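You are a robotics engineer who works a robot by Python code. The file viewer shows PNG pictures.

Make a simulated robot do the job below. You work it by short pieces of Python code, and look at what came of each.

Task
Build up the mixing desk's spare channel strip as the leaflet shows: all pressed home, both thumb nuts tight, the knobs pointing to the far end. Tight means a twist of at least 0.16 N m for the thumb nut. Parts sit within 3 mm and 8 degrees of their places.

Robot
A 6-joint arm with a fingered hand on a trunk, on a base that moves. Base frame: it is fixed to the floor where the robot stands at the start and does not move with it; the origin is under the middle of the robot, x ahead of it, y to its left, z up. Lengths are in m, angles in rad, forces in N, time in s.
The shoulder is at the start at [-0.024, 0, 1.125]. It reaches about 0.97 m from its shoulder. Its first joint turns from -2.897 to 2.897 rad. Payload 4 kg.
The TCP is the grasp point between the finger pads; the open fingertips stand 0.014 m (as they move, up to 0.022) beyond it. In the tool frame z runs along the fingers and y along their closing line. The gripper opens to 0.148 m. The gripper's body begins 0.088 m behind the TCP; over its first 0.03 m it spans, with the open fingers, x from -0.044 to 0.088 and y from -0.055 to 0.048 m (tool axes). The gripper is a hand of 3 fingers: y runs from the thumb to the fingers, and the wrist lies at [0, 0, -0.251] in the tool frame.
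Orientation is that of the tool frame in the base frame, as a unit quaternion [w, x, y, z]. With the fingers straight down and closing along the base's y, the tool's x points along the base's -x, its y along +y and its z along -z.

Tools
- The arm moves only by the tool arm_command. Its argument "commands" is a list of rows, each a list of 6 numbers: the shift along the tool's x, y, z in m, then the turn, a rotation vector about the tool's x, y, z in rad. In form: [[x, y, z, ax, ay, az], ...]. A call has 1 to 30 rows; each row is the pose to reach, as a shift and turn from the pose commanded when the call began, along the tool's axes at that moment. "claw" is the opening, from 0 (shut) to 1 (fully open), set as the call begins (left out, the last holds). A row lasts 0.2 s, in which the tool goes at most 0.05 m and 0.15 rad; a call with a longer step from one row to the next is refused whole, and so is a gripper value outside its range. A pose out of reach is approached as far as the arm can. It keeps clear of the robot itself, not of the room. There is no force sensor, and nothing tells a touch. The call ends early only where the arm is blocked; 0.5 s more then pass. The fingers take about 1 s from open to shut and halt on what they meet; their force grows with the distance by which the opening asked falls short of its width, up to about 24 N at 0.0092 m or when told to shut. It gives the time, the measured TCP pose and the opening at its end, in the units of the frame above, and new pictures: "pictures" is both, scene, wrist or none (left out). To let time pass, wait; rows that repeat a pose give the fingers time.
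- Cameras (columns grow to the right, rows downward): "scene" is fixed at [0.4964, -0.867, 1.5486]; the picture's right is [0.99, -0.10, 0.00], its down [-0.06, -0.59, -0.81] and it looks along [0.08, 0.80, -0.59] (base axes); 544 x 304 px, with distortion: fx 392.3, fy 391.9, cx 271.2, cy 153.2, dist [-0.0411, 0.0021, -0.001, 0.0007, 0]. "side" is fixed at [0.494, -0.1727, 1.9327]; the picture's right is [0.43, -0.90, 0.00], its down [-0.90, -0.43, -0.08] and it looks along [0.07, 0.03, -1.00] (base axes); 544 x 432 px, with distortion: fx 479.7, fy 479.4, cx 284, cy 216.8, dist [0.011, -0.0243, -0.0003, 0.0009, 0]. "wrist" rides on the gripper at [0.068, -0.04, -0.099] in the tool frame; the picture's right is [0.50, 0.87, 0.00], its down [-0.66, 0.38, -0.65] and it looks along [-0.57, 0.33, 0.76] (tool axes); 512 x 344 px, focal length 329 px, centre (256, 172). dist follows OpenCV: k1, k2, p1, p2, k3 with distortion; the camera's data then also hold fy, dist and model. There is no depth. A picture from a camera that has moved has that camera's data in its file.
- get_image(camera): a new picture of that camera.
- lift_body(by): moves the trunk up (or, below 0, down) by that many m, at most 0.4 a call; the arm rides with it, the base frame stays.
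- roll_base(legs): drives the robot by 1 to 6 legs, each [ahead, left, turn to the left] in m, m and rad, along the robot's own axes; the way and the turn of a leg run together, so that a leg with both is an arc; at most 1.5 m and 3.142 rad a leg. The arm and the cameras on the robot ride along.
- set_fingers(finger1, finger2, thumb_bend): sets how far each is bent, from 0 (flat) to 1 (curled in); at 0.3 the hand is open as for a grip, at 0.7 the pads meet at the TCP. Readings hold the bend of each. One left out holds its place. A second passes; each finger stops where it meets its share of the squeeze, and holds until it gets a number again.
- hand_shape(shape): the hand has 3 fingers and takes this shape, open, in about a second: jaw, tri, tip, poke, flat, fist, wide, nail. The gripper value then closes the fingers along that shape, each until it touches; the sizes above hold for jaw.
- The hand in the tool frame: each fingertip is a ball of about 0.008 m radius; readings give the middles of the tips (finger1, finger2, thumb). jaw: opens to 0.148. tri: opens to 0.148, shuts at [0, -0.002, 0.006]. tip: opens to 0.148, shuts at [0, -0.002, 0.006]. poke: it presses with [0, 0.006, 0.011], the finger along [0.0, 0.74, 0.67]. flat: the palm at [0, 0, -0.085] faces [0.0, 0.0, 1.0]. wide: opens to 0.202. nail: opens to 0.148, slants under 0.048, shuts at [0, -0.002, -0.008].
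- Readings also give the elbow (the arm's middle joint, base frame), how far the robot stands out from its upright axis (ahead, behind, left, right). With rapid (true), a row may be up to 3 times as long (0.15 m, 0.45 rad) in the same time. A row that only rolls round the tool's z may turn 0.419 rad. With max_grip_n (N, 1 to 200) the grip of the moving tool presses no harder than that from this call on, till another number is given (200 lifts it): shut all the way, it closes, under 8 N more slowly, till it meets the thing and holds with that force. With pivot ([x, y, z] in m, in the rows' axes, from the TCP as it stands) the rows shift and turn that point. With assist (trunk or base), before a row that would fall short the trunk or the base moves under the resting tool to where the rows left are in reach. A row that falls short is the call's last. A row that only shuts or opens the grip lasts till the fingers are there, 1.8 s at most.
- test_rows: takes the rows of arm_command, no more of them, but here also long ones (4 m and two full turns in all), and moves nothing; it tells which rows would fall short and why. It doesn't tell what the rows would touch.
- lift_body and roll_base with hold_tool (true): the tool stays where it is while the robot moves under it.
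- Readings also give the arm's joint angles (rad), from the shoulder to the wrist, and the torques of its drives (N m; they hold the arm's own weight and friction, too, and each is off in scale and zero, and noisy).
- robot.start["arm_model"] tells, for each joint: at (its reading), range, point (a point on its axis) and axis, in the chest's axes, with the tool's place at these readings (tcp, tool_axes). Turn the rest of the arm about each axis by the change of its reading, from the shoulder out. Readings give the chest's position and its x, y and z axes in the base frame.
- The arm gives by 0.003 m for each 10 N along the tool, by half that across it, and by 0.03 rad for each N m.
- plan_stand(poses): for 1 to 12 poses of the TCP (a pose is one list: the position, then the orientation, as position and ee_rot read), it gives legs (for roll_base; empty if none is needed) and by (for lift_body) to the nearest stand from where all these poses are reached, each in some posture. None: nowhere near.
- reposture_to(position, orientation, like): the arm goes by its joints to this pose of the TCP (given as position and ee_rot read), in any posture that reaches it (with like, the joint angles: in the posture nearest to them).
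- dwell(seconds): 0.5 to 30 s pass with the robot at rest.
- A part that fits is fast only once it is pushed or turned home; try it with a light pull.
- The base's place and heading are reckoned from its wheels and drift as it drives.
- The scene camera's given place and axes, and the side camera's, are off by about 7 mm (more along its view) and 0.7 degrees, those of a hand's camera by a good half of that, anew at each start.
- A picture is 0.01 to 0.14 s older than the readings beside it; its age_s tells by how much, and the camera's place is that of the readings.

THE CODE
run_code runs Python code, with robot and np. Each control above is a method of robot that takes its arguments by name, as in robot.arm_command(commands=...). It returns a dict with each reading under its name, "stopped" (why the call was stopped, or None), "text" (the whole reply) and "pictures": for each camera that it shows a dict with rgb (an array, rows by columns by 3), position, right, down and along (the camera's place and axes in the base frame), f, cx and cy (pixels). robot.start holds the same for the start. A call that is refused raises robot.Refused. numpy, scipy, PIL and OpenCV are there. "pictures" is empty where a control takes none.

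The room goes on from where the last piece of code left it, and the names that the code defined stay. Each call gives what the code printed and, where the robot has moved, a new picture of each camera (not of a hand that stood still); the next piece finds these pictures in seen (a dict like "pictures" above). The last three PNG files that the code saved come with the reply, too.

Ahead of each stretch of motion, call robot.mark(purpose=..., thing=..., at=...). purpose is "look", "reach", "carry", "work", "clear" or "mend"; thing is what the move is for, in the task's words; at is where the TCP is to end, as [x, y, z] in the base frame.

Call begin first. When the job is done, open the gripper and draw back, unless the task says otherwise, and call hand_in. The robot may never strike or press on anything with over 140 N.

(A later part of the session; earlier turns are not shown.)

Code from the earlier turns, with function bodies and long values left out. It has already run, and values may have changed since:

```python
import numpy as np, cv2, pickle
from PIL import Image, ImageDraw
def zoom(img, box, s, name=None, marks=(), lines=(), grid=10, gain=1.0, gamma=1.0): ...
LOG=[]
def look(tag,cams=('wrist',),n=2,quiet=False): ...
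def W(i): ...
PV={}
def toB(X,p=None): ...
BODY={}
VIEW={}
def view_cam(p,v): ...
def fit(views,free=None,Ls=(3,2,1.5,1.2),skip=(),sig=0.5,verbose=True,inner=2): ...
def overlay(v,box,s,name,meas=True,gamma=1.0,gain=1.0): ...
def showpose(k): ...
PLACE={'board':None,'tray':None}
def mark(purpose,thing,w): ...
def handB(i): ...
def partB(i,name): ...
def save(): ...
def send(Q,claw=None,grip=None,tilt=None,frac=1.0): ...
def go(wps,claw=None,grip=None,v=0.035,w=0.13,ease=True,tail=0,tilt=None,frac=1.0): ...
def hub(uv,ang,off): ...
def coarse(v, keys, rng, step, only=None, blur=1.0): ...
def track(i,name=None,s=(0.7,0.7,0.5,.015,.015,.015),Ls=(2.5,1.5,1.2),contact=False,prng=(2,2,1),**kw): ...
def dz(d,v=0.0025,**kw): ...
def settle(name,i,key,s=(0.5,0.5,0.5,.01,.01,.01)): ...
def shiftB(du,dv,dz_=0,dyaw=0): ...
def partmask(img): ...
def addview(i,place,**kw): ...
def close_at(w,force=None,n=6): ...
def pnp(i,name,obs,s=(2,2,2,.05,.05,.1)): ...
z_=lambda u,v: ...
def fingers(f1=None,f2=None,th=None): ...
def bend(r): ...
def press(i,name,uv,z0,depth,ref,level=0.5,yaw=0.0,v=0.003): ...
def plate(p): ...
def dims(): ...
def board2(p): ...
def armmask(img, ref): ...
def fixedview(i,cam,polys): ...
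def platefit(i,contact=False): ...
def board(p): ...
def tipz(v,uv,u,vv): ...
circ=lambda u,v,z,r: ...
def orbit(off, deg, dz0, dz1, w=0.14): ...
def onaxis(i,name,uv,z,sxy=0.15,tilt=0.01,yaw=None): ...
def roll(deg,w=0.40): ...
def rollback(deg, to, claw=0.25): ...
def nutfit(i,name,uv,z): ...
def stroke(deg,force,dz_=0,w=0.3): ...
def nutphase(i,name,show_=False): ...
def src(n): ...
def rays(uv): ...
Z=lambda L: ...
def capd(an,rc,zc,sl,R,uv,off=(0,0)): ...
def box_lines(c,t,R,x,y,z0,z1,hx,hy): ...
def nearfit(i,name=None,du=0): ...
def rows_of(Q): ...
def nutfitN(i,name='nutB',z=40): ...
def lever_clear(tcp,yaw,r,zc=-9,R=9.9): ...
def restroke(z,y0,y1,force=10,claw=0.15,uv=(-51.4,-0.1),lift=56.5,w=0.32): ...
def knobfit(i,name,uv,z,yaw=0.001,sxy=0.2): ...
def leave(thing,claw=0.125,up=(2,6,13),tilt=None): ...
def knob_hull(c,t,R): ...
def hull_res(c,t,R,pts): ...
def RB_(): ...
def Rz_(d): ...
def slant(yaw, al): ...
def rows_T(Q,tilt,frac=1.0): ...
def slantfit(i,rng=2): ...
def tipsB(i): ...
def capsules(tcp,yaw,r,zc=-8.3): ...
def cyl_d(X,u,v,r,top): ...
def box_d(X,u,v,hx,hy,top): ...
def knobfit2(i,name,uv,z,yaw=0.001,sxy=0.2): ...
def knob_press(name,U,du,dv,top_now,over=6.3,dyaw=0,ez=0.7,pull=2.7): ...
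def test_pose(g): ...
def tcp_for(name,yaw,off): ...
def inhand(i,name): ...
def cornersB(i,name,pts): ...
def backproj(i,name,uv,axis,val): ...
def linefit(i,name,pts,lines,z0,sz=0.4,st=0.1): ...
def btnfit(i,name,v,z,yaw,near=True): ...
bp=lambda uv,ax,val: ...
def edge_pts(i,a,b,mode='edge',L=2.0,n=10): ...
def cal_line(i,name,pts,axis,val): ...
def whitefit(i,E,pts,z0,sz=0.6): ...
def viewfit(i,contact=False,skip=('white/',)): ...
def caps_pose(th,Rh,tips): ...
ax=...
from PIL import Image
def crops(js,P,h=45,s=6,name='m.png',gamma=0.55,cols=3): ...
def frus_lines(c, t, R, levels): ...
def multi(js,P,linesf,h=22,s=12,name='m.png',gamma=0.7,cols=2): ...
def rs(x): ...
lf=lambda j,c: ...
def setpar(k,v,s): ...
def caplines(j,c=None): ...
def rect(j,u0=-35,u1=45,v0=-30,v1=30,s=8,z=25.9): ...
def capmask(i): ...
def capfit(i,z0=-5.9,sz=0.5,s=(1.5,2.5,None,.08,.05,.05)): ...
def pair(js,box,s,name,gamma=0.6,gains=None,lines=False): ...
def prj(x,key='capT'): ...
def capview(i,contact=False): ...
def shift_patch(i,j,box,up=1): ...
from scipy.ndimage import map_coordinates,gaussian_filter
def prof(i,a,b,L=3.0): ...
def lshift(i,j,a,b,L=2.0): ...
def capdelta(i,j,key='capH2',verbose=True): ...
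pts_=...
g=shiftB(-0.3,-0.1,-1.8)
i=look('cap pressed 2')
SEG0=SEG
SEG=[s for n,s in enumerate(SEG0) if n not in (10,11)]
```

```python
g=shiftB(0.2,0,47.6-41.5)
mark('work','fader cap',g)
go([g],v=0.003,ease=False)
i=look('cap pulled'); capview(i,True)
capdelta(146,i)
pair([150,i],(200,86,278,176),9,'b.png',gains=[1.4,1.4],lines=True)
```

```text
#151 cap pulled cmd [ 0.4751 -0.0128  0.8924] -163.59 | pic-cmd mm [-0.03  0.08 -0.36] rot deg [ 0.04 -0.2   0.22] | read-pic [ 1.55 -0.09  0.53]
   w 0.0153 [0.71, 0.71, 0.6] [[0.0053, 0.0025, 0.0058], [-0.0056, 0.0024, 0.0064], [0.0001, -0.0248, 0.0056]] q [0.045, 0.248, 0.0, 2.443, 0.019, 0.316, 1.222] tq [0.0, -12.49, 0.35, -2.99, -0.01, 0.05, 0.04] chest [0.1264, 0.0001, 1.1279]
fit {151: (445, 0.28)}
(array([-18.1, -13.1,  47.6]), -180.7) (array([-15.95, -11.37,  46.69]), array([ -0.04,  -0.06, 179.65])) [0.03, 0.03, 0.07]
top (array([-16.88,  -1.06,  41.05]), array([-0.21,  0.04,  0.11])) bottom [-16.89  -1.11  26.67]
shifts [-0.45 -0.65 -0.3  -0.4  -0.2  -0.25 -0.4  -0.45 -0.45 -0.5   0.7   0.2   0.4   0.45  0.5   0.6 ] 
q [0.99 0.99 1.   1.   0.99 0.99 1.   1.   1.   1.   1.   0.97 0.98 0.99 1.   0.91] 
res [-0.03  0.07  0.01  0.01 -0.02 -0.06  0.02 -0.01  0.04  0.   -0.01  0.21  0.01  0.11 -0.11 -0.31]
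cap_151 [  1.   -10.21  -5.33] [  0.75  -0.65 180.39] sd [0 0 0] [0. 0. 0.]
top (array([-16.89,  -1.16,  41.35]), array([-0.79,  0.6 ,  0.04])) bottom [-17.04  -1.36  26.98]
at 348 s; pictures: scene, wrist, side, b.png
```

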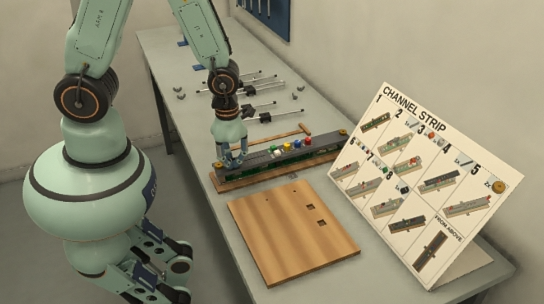

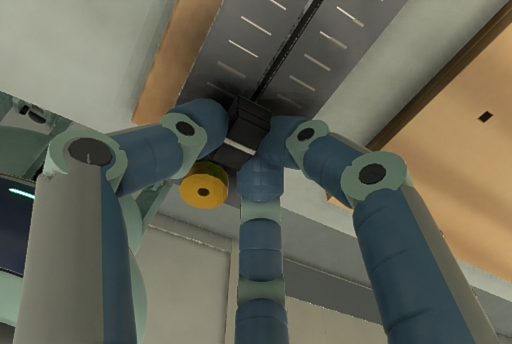

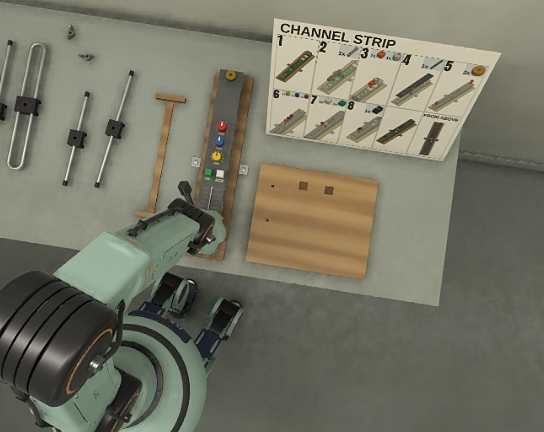

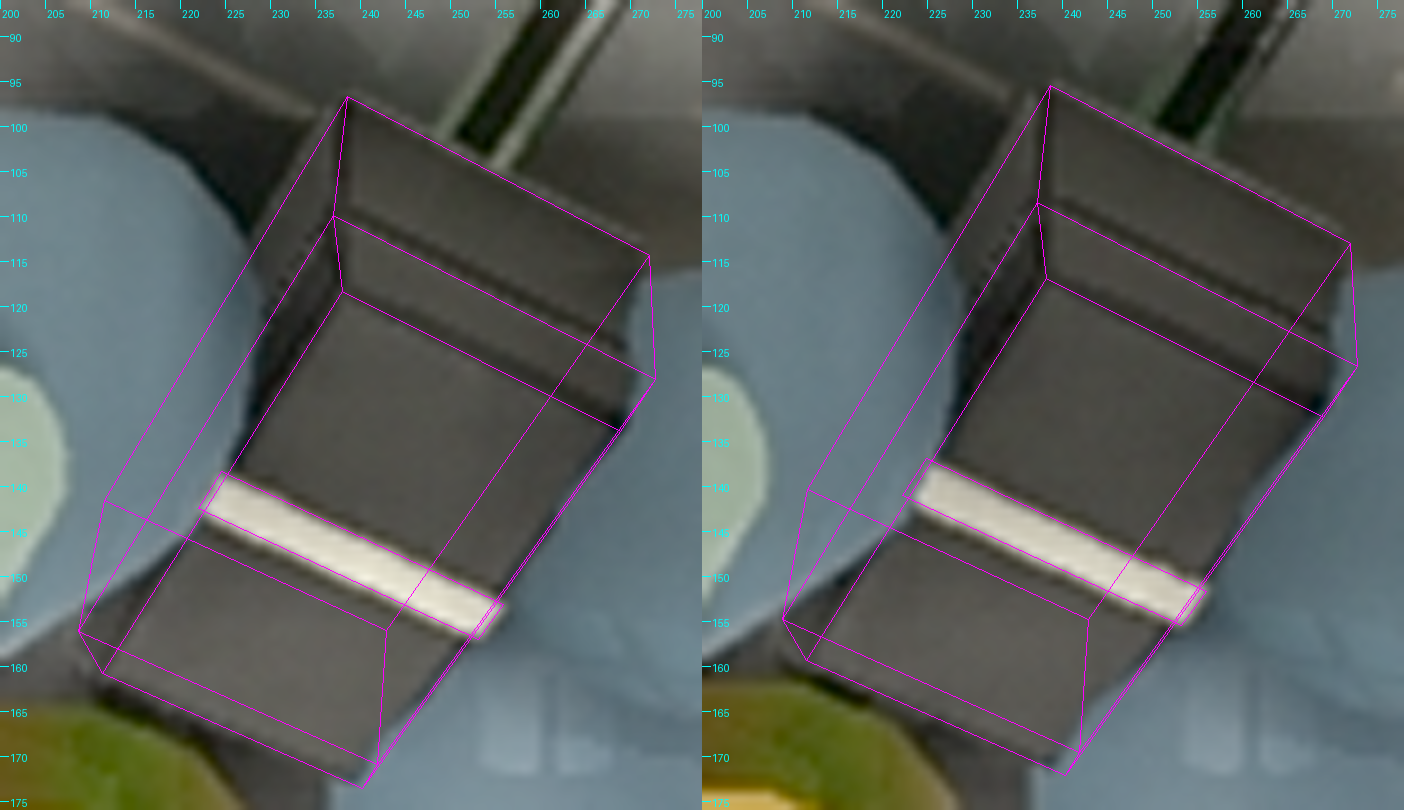

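```python
g=shiftB(0,0,2.0)
go([g],v=0.002,ease=False)
i=look('cap pulled 2'); capview(i,True)
capdelta(146,i)
for nm,box in dict(thumb=(172,118,198,138),f1=(294,124,318,144),f2=(250,165,270,190)).items():
    print(nm,[shift_patch(146,j,box)[0] for j in (147,148,149,150,151,152)])
pair([151,i],(200,86,278,176),9,'b.png',gains=[1.4,1.4],lines=True)
```

```text
#152 cap pulled 2 cmd [ 0.4751 -0.0128  0.8944] -163.59 | pic-cmd mm [-0.67  0.23 -0.35] rot deg [-0.04 -0.18  0.23] | read-pic [ 1.58  0.05 -1.47]
   w 0.0153 [0.71, 0.71, 0.6] [[0.0053, 0.0025, 0.0058], [-0.0056, 0.0024, 0.0064], [0.0001, -0.0248, 0.0056]] q [0.044, 0.243, 0.0, 2.445, 0.016, 0.319, 1.227] tq [-0.11, -12.71, 0.14, -3.74, -0.07, 0.13, 0.06] chest [0.1273, 0.0005, 1.1302]
fit {152: (443, 0.3)}
(array([-18.1, -13.1,  49.6]), -180.7) (array([-16.47, -11.09,  47.91]), array([ -0.12,  -0.08, 179.64])) [0.03, 0.03, 0.07]
top (array([-17.39,  -0.79,  42.25]), array([-0.29,  0.02,  0.09])) bottom [-17.39  -0.86  27.88]
shifts [ 0.4   0.1   0.7   0.5   0.9   0.7   0.5   0.4   0.55  0.4   0.55  0.3  -0.05 -0.05 -0.2   1.  ] 
q [1.   1.   1.   1.   0.99 0.99 1.   1.   1.   1.   1.   0.98 1.   0.99 0.99 0.95] 
res [-0.04  0.08  0.01  0.03 -0.07 -0.02  0.08  0.02 -0.02 -0.03  0.01  0.18 -0.02  0.14 -0.09 -0.39]
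cap_152 [  0.7  -10.37  -5.54] [  1.53  -0.87 180.57] sd [0 0 0] [0. 0. 0.]
top (array([-17.09,  -0.73,  42.35]), array([-1.64,  0.79,  0.2 ])) bottom [-17.29  -1.14  27.98]
thumb [array([0.05, 0.12]), array([0.2, 0.2]), array([0.27, 0.31]), array([0.31, 0.34]), array([0.24, 0.28]), array([0.15, 0.17])]
f1 [array([ 0.09, -0.11]), array([0.16, 0.14]), array([0.18, 0.09]), array([0.18, 0.15]), array([0.19, 0.19]), array([0.19, 0.05])]
f2 [array([0.06, 0.01]), array([0.12, 0.13]), array([0.13, 0.24]), array([0.03, 0.31]), array([0.09, 0.14]), array([0.09, 0.04])]
at 349 s; pictures: scene, wrist, side, b.png
```

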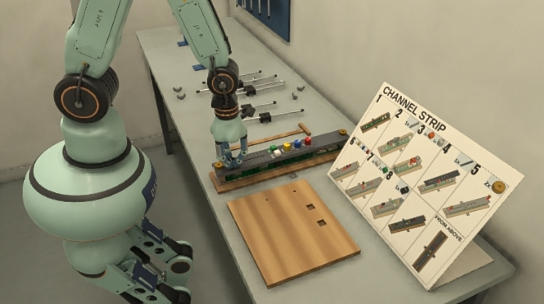

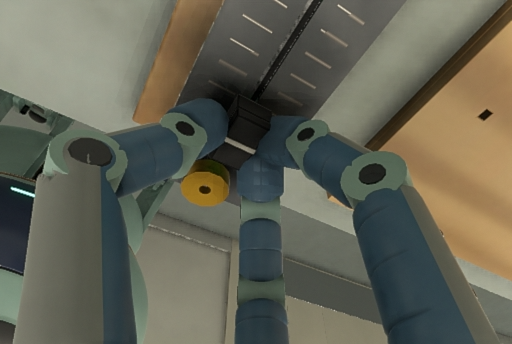

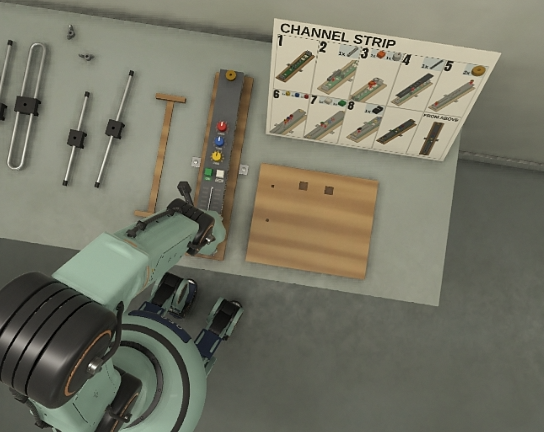

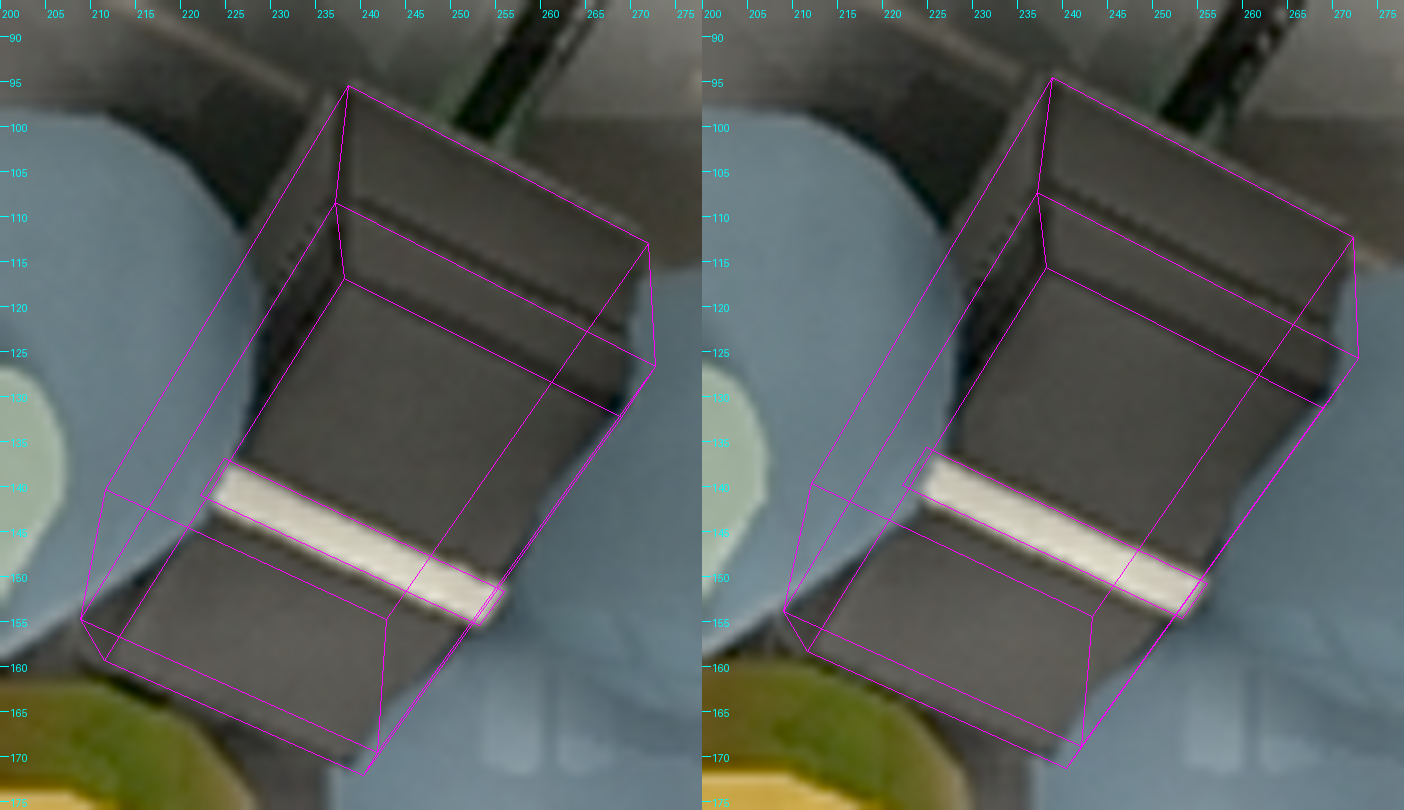

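```python
js=[145,146,147,148,149,150,151,152]
M=np.vstack([np.hstack([rect(a,-12,32,-9,9,16),rect(b,-12,32,-9,9,16)]) for a,b in zip(js[:4],js[4:])])
Image.fromarray(np.clip(255*(np.clip(M*1.3,0,255)/255.)**0.7,0,255).astype(np.uint8)).save('a.png')
import matplotlib; matplotlib.use('Agg'); import matplotlib.pyplot as plt
fig,ax=plt.subplots(2,1,figsize=(12,10))
for j in js:
    for a,(u0,u1) in zip(ax,((0,12),(18,30))):
        Rr=rect(j,u0,u1,-4,5,16).mean((1,2)); a.plot(np.arange(5,-4,-1/16)-1/32,Rr,label=str(j))
ax[0].legend(); fig.savefig('b.png',dpi=90)
```

```text
Traceback (most recent call last):
  File "code222", line 4, in <module>
    import matplotlib; matplotlib.use('Agg'); import matplotlib.pyplot as plt
    ^^^^^^^^^^^^^^^^^
ModuleNotFoundError: No module named 'matplotlib'
at 349 s; pictures: a.png
```

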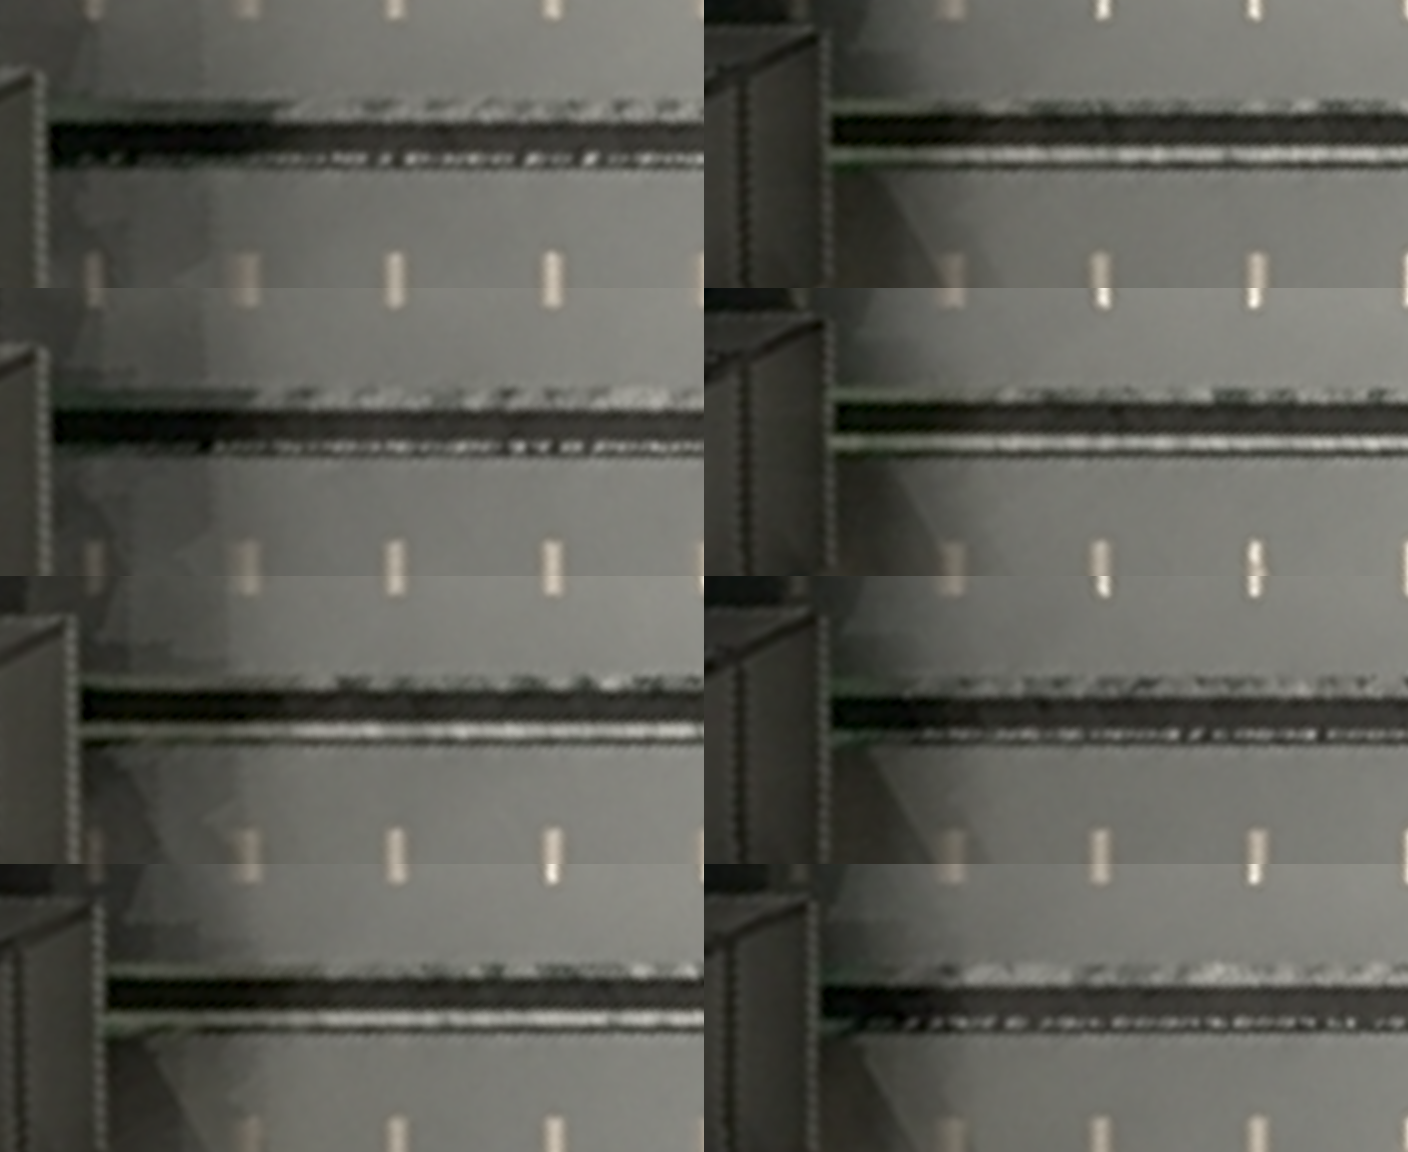

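```python
for j in range(2,60):
    if j in VIEW:
        pl=VIEW[j]['place']; c=view_cam(PV,j); P=np.array([[-16,0,22.],[30,0,22],[90,0,22]]); uv=c.proj(P); fr=((P-c.C)@c.R[:,2])>0
        ins=[(int(u[0]),int(u[1])) if f and 0<u[0]<512 and 0<u[1]<344 else None for u,f in zip(uv,fr)]
        print(j,LOG[j]['tag'],pl.get('fader'),pl.get('plate'),c.C.round(0),ins)
    else: print(j,LOG[j]['tag'],'-')
print(BODY['fader'](PV))
```

```text
2 way to fader ('fader0', 'B') ('plate0', 'B') [ -46. -171.  266.] [(443, 63), (401, 111), (358, 161)]
3 hover fader ('fader0', 'B') ('plate0', 'B') [  -5. -165.  152.] [None, (495, 174), (407, 237)]
4 at fader ('fader0', 'B') ('plate0', 'B') [   7. -168.  107.] [None, None, (457, 297)]
5 fader gripped ('faderH', 'hand') ('plate0', 'B') [   7. -168.  107.] [None, None, (456, 298)]
6 fader hover ('fader_6', 'hand') ('plate0', 'B') [-29. -38. 131.] [(340, 17), (263, 125), (199, 215)]
7 fader low ('fader_7', 'hand') ('plate0', 'B') [-24. -34. 132.] [(344, 24), (262, 132), (193, 223)]
8 fader pressed ('fader_8', 'hand') ('plate0', 'B') [-24. -35. 124.] [(350, 33), (263, 144), (191, 237)]
9 fader pressed more ('fader_9', 'hand') ('plate0', 'B') [-24. -35. 123.] [(351, 34), (263, 145), (191, 238)]
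10 fader pulled ('fader_10', 'hand') ('plate0', 'B') [-24. -36. 124.] [(351, 35), (264, 145), (192, 237)]
11 at can ('faderIn', 'B') ('plate0', 'B') [  89. -273.  107.] [None, None, None]
12 can gripped ('faderIn', 'B') ('plate0', 'B') [  86. -272.  108.] [None, None, None]
13 can hover ('faderIn', 'B') ('plate0', 'B') [261. -73. 135.] [None, None, None]
14 can low ('faderIn', 'B') ('plate0', 'B') [265. -67. 132.] [None, None, None]
15 can pressed ('faderIn', 'B') ('plate0', 'B') [264. -67. 124.] [None, None, None]
16 can pulled ('faderIn', 'B') ('plate0', 'B') [264. -67. 125.] [None, None, None]
17 at orange ('faderIn', 'B') ('plate0', 'B') [  54. -299.  109.] [None, None, None]
18 orange gripped ('faderIn', 'B') ('plate0', 'B') [  56. -299.  108.] [None, None, None]
19 orange released ('faderIn', 'B') ('plate0', 'B') [  56. -299.  108.] [None, None, None]
20 orange regripped ('faderIn', 'B') ('plate0', 'B') [  66. -309.  108.] [None, None, None]
21 orange hover ('faderIn', 'B') ('plate0', 'B') [192. -33. 136.] [None, None, None]
22 orange low ('faderIn', 'B') ('plate0', 'B') [193. -28. 130.] [None, None, None]
23 orange pressed ('faderIn', 'B') ('plate0', 'B') [193. -28. 122.] [None, None, None]
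24 orange pulled ('faderIn', 'B') ('plate0', 'B') [194. -28. 122.] [None, None, None]
25 over plate ('faderIn', 'B') ('plate0', 'B') [ 74. 110. 123.] [None, None, None]
26 at plate ('faderIn', 'B') ('plate0', 'B') [ 76. 105.  96.] [None, None, None]
27 plate gripped ('faderIn', 'B') ('plate_27', 'hand') [ 76. 106.  96.] [None, None, None]
28 plate lifted ('faderIn', 'B') ('plate_28', 'hand') [ 76. 105. 114.] [None, None, None]
29 plate hover ('faderIn', 'B') ('plate_29', 'hand') [ 76. -41. 148.] [None, None, (342, 15)]
30 plate partway ('faderIn', 'B') ('plate_30', 'hand') [ 76. -40. 137.] [None, None, (348, 22)]
31 plate down ('faderIn', 'B') ('plate_31', 'hand') [ 76. -40. 129.] [None, None, (352, 29)]
32 at nut A ('faderIn', 'B') ('plateIn', 'B') [   5. -255.  105.] [None, None, None]
33 after nut slip ('faderIn', 'B') ('plateIn', 'B') [   4. -254.  104.] [None, None, None]
34 at nut A again ('faderIn', 'B') ('plateIn', 'B') [ -25. -313.  107.] [None, None, None]
35 nut A gripped ('faderIn', 'B') ('plateIn', 'B') [ -26. -313.  106.] [None, None, None]
36 nut A lifted ('faderIn', 'B') ('plateIn', 'B') [ -26. -314.  119.] [None, None, None]
37 nut A hover ('faderIn', 'B') ('plateIn', 'B') [277. -58. 160.] [None, None, None]
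38 nut A on tip ('faderIn', 'B') ('plateIn', 'B') [277. -58. 153.] [None, None, None]
39 nut A stroke 1 ('faderIn', 'B') ('plateIn', 'B') [415. -46. 151.] [None, None, (421, 329)]
40 nut A regrip 2 ('faderIn', 'B') ('plateIn', 'B') [279. -57. 148.] [None, None, None]
41 nut A stroke 2 ('faderIn', 'B') ('plateIn', 'B') [407. -51. 148.] [None, None, (444, 324)]
42 nut A regrip 3 ('faderIn', 'B') ('plateIn', 'B') [280. -56. 147.] [None, None, None]
43 nut A stroke 3 ('faderIn', 'B') ('plateIn', 'B') [407. -49. 147.] [None, None, (451, 325)]
44 nut A open ('faderIn', 'B') ('plateIn', 'B') [280. -57. 146.] [None, None, None]
45 nut A stroke -
46 nut A open ('faderIn', 'B') ('plateIn', 'B') [279. -56. 147.] [None, None, None]
47 nut A stroke ('faderIn', 'B') ('plateIn', 'B') [408. -51. 148.] [None, None, (446, 326)]
48 nut A open ('faderIn', 'B') ('plateIn', 'B') [279. -55. 147.] [None, None, None]
49 nut A stroke ('faderIn', 'B') ('plateIn', 'B') [406. -51. 147.] [None, None, (447, 328)]
50 nut A open ('faderIn', 'B') ('plateIn', 'B') [279. -56. 146.] [None, None, None]
51 nut A stroke ('faderIn', 'B') ('plateIn', 'B') [406. -48. 146.] [None, None, (451, 325)]
52 nut A held ('faderIn', 'B') ('plateIn', 'B') [406. -48. 146.] [None, None, (451, 326)]
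53 nut A open ('faderIn', 'B') ('plateIn', 'B') [262. -31. 148.] [None, None, None]
54 nut A tighten ('faderIn', 'B') ('plateIn', 'B') [274.  50. 146.] [None, None, None]
55 nut A left ('faderIn', 'B') ('plateIn', 'B') [274.  52. 163.] [None, None, None]
56 nut B hover ('faderIn', 'B') ('plateIn', 'B') [ -55. -362.  135.] [None, None, None]
57 at nut B ('faderIn', 'B') ('plateIn', 'B') [ -54. -361.  108.] [None, None, None]
58 nut B lifted ('faderIn', 'B') ('plateIn', 'B') [ -55. -362.  122.] [None, None, None]
59 nut B hover ('faderIn', 'B') ('plateIn', 'B') [-101.  -67.  160.] [(212, 152), (156, 191), (97, 232)]
[('body', 'Btsb', 0, 0, np.float64(-21.891471781796273), 0, np.float64(62.582621281625734), np.float64(8.837052592754107)), ('slot', 'Bt', 0, 0, 0, 0, np.float64(54.1236933410279), np.float64(1.141751419561027)), ('lever', 'B', np.float64(-46.0), 0, 0, np.float64(15.0), np.float64(4.5), np.float64(0.9))]
at 349 s; pictures: none, as the robot has not moved
```

```python
for j in (5,6,7,8,9,10):
    print(j,LOG[j]['tag'],toB(LOG[j]['cmd'][0]).round(2),handB(j),partB(j,'fader'),LOG[j]['read']['joint torques'])
showpose('fader0')
overlay(10,(0,0,512,344),2.5,'a.png',gamma=0.8)
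zoom(W(3),(0,0,512,344),2.5,'b.png',gamma=0.8,grid=50)
zoom(W(7),(0,0,512,344),2.5,'c.png',gamma=0.8,grid=50)
```

```text
5 fader gripped [  76.44 -123.26    4.22] (array([  76.25, -123.21,    5.18]), array([-0.05,  0.28,  0.19])) (array([  66.36, -128.26,    7.43]), array([-0.88,  0.3 , -0.  ])) [0.47, -16.49, 0.15, -4.37, -0.01, -0.36, 0.06]
6 fader hover [41.15  5.56 30.22] (array([41.22,  6.38, 29.27]), array([-0.07,  0.25,  0.06])) (array([30.93,  0.34, 32.39]), array([ 3.05, -3.01, -2.12])) [0.19, -14.57, -0.05, -3.85, 0.07, -0.04, 0.0]
7 fader low [39.72  5.54 25.52] (array([40.21,  6.63, 25.41]), array([-3.16,  2.58,  2.21])) (array([30.29,  0.39, 29.37]), array([ 0.15, -0.49, -0.09])) [-0.14, -14.66, 0.07, -3.87, -0.06, 0.08, 0.03]
8 fader pressed [39.23  5.27 13.6 ] (array([40.11,  6.17, 16.94]), array([-3.17,  2.59,  2.22])) (array([30.29,  0.14, 21.39]), array([-0.2 , -0.02, -0.08])) [1.69, -10.92, 0.05, -1.65, -0.32, 0.06, -0.03]
9 fader pressed more [39.23  5.27  9.6 ] (array([40.1 ,  6.09, 16.26]), array([-3.24,  2.38,  2.22])) (array([31.31,  0.84, 20.61]), array([-0.42, -0.34, -0.18])) [1.4, -7.5, 0.09, -0.75, -0.24, -0.43, -0.02]
10 fader pulled [39.23  5.27 18.6 ] (array([39.87,  5.62, 17.22]), array([-3.16,  2.52,  2.29])) (array([31.37,  0.79, 20.86]), array([-0.33, -0.21, -0.13])) [-0.62, -17.75, 0.05, -3.17, 0.16, 0.8, 0.03]
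fader0 [  65.32 -129.73    6.84] [ 0.    0.   -0.01] sd [0.16 0.1  0.22] [0.   0.   0.03]
Traceback (most recent call last):
  File "code224", line 4, in <module>
    overlay(10,(0,0,512,344),2.5,'a.png',gamma=0.8)
    ~~~~~~~^^^^^^^^^^^^^^^^^^^^^^^^^^^^^^^^^^^^^^^^
cv2.error: OpenCV(4.12.0) :-1: error: (-5:Bad argument) in function 'resize'
> Overload resolution failed:
>  - Can't parse 'dsize'. Sequence item with index 0 has a wrong type
>  - Can't parse 'dsize'. Sequence item with index 0 has a wrong type
at 349 s; pictures: none, as the robot has not moved
```

```python
overlay(10,(0,0,512,344),3,'a.png',gamma=0.8)
zoom(W(3),(0,0,512,344),3,'b.png',gamma=0.8,grid=50)
zoom(W(7),(0,0,512,344),3,'c.png',gamma=0.8,grid=50)
```

```text
at 349 s; pictures: a.png, b.png, c.png
```

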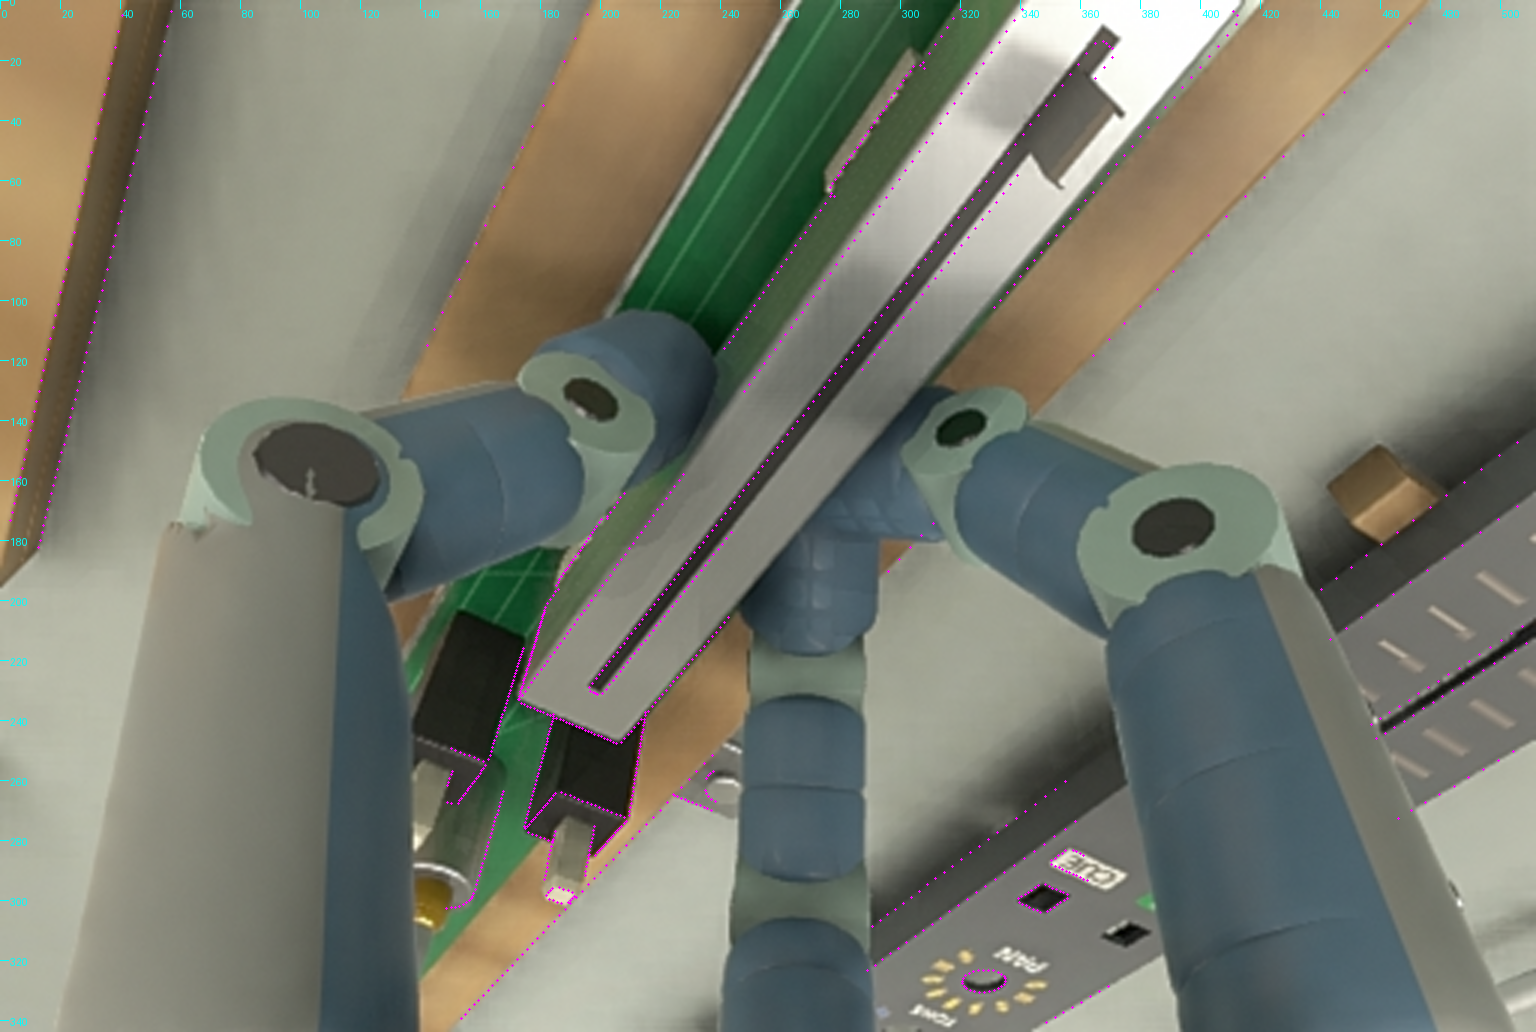

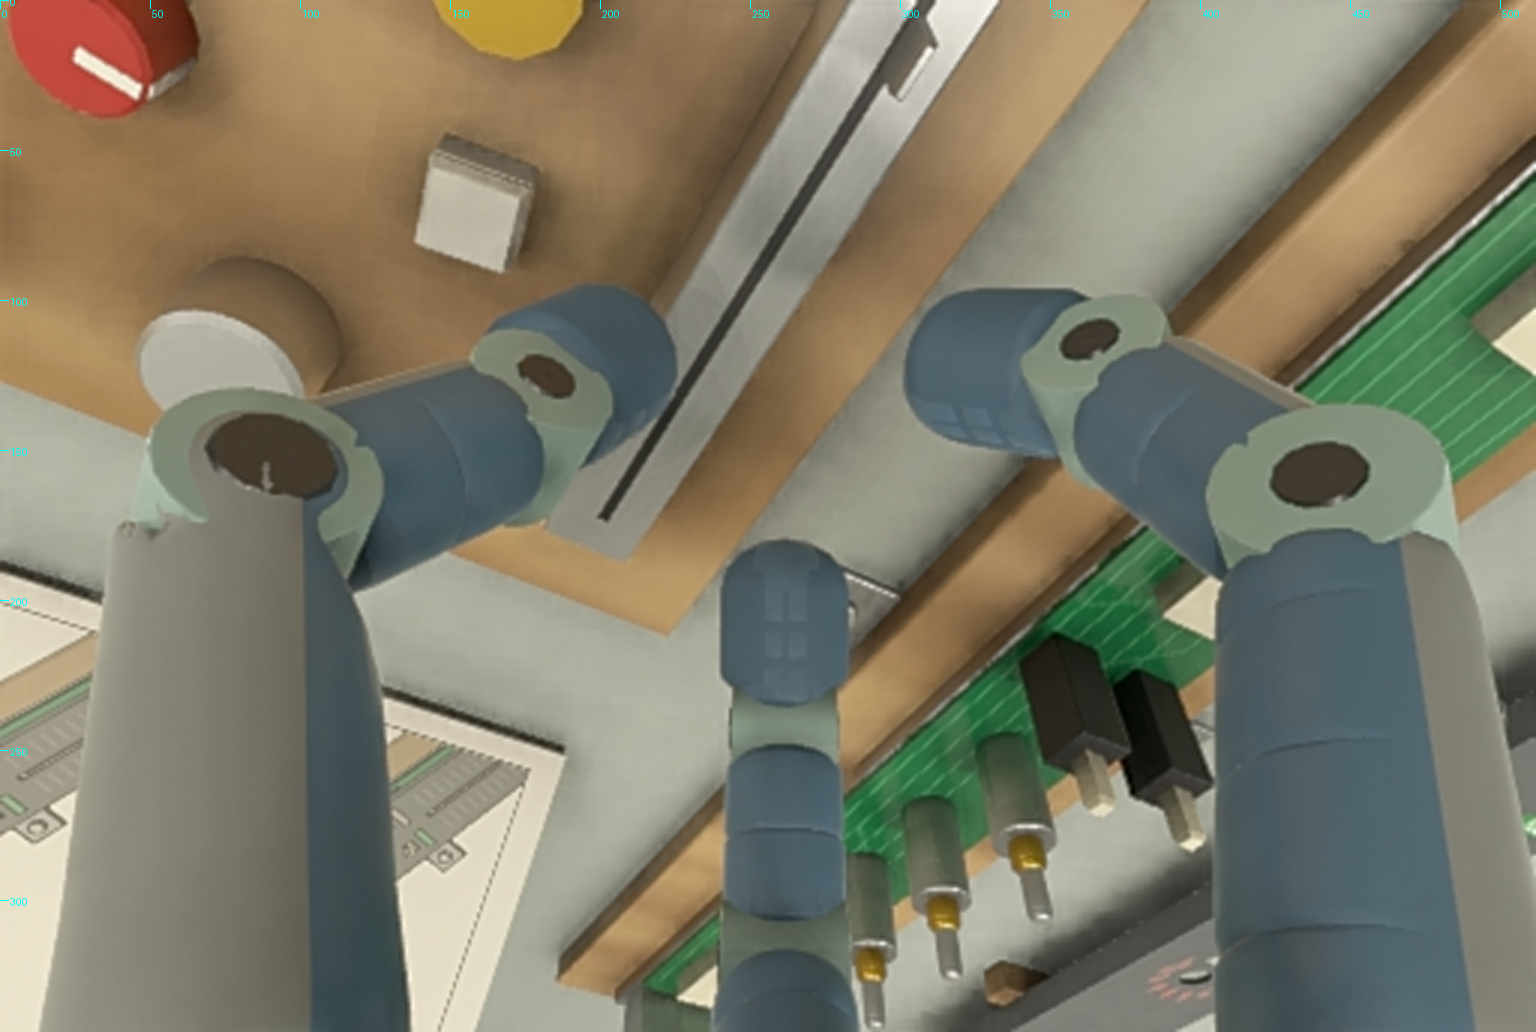

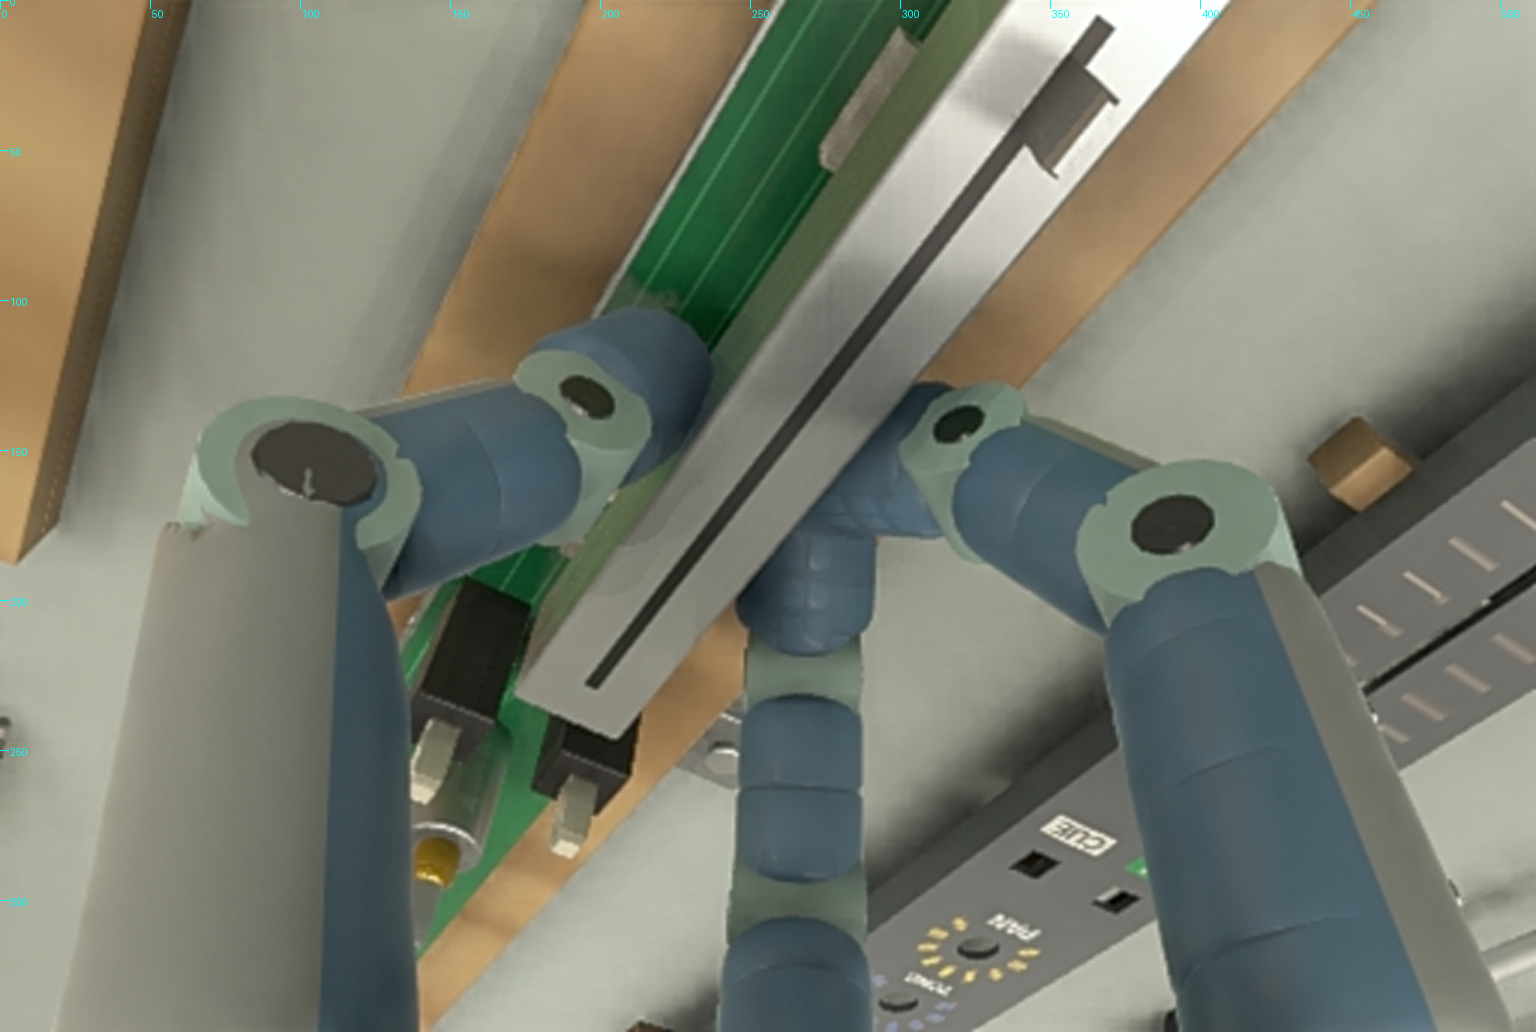

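```python
def slit(j,u0,u1):
    Rr=rect(j,u0,u1,-4,5,16).astype(float).mean((1,2)); vv=np.arange(5,-4,-1/16)-1/32
    return vv,Rr
def edges(j,u0,u1):
    vv,Rr=slit(j,u0,u1); g=np.gradient(gaussian_filter(Rr,1.0))
    m=(vv<2.3)&(vv>0.7); k=np.where(m)[0][np.argmin(g[m])]; w=np.maximum(-g[k-4:k+5],0)**2; a=(vv[k-4:k+5]@w)/w.sum()
    m=(vv<0.5)&(vv>-1.1); k=np.where(m)[0][np.argmax(g[m])]; w=np.maximum(g[k-4:k+5],0)**2; b=(vv[k-4:k+5]@w)/w.sum()
    return a,b
for j in range(144,153):
    c=view_cam(PV,j); out=[]
    for u0 in (-2,6,14,22,30,38):
        uv=c.proj(np.array([u0+8,0,25.9]))
        if uv[1]>1: a,b=edges(j,u0,u0+8); out.append('%.2f/%.2f'%(a,b))
    print(j,c.C.round(1),'k=%.3f'%(c.C[1]/(c.C[2]-25.9)),out)
# lever height over the fader top from the in-hand pictures
for j,pts_ in ((7,[(372.5,33),(352.5,58.5)]),(10,[(374.5,38),(354,62.5)])):
    print(j,[backproj(j,'fader',q,1,0.0).round(2) for q in pts_],[backproj(j,'fader',q,1,0.6).round(2) for q in pts_])
zoom(W(7),(330,0,390,70),12,'a.png',gamma=0.9,grid=5)
```

```text
144 [ 53.   32.8 179.1] k=0.214 ['1.30/-0.69', '1.33/-0.70', '1.32/-0.70', '1.33/-0.69']
145 [ 55.8  32.6 162. ] k=0.239 ['1.45/-0.71', '1.41/-0.60', '1.41/-0.62', '1.41/-0.62']
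146 [ 55.   32.9 160. ] k=0.246 ['1.45/-0.64', '1.42/-0.60', '1.42/-0.60', '1.42/-0.62']
147 [ 54.9  33.2 156.1] k=0.255 ['1.90/-0.26', '1.90/-0.27', '1.90/-0.27', '1.91/-0.28', '1.89/-0.28']
148 [ 55.   32.7 151.6] k=0.260 ['1.91/-0.27', '1.90/-0.27', '1.91/-0.26', '1.91/-0.26', '1.91/-0.26']
149 [ 54.3  32.8 147.5] k=0.269 ['1.92/-0.27', '1.90/-0.26', '1.92/-0.23', '1.95/-0.23', '1.96/-0.23']
150 [ 54.   32.7 146.2] k=0.272 ['1.92/-0.22', '1.90/-0.28', '1.89/-0.29', '1.85/-0.33', '1.84/-0.33']
151 [ 54.4  32.5 148.2] k=0.266 ['1.47/-0.62', '1.46/-0.61', '1.46/-0.61', '1.46/-0.62', '1.42/-0.63']
152 [ 53.9  32.9 149.4] k=0.266 ['1.41/-0.62', '1.42/-0.63', '1.41/-0.62', '1.42/-0.62', '1.42/-0.63']
7 [array([-50.1 ,   0.  ,  14.81]), array([-42.63,   0.  ,  15.29])] [array([-50.05,   0.6 ,  13.27]), array([-42.45,   0.6 ,  13.77])]
10 [array([-50.97,   0.  ,  13.97]), array([-43.39,   0.  ,  13.95])] [array([-50.9 ,   0.6 ,  12.53]), array([-43.2 ,   0.6 ,  12.51])]
at 349 s; pictures: a.png
```

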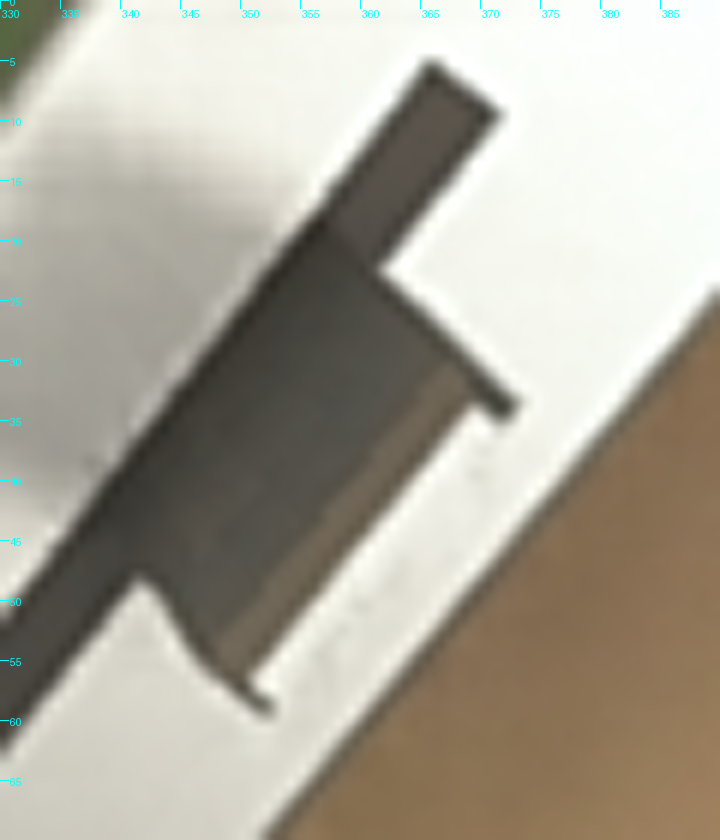

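```python
def plot(series,name,xr,yr,W_=1200,H_=700):
    im=Image.new('RGB',(W_,H_),'white'); d=ImageDraw.Draw(im); cols=['red','green','blue','black','orange','purple','cyan','brown','magenta','gray']
    X=lambda x:(x-xr[0])/(xr[1]-xr[0])*W_; Y=lambda y:H_-(y-yr[0])/(yr[1]-yr[0])*H_
    for x in np.arange(np.ceil(xr[0]),xr[1],0.5): d.line([X(x),0,X(x),H_],fill=(220,220,220)); d.text((X(x)+2,H_-12),'%.1f'%x,fill='black')
    for n,(lab,x,y) in enumerate(series): d.line([(X(a),Y(b)) for a,b in zip(x,y)],fill=cols[n%10],width=2); d.text((5,5+12*n),lab,fill=cols[n%10])
    im.save(name)
from PIL import ImageDraw
ser=[]
for j,(u0,u1) in ((71,(-6,12)),(72,(-6,12)),(66,(-6,8)),(74,(10,40)),(146,(0,25)),(149,(0,25)),(62,(0,30))):
    if j in (74,): VIEW[j]['place']['ticks']=PLACE['ticks']; fit([j],free=lambda k:k.startswith('V%d.'%j),Ls=(1.5,1.2,1.0))
    c=view_cam(PV,j); vv,Rr=slit(j,u0,u1); ser.append(('%d k=%.3f'%(j,c.C[1]/(c.C[2]-25.9)),vv,Rr))
plot(ser,'a.png',(-3.5,4.5),(0,220))
for j in range(76,141):
    if j in VIEW:
        c=view_cam(PV,j); P=np.array([[u,0,25.9] for u in (0,30,60,80)]); uv=c.proj(P); fr=((P-c.C)@c.R[:,2])>0
        ok=[int(P[n,0]) for n in range(4) if fr[n] and 0<uv[n,0]<512 and 0<uv[n,1]<344 and VIEW[j]['mask'][int(uv[n,1]),int(uv[n,0])]==0]
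        if ok: print(j,LOG[j]['tag'],c.C.round(0),ok,end=' | ')
```

```text
fit {74: (458, 0.13)}
92 red hover [  47. -303.  138.] [60] | 112 red hover shaft [259.  77. 167.] [30, 60, 80] | 113 red low [252.  81. 162.] [60, 80] | 114 red pressed [252.  82. 147.] [60, 80] | 115 red pulled [253.  82. 147.] [60, 80] | 116 red left [254.  78. 165.] [60] | 122 green hover stem [183.  60. 161.] [0, 30, 60, 80] | 123 green low [184.  60. 156.] [0, 30, 60, 80] | 124 green in [183.  60. 149.] [0, 30, 60, 80] | 125 green pressed [183.  60. 147.] [0, 30, 60, 80] | 126 green pulled [183.  60. 147.] [0, 30, 60, 80] | 127 green left [181.  56. 165.] [0, 30, 60, 80] | 128 white hover [ 119. -238.  124.] [30] | 132 white low [146. -88. 156.] [60] | 135 white low 3 [145. -88. 155.] [60] | 136 white low 4 [145. -94. 151.] [60] | 137 white_in2 [145. -93. 145.] [60, 80] | 138 white_press [145. -93. 142.] [60, 80] | 139 white_pull [145. -93. 144.] [60, 80] | 140 white_open [145. -93. 145.] [60, 80] |
at 349 s; pictures: a.png
```

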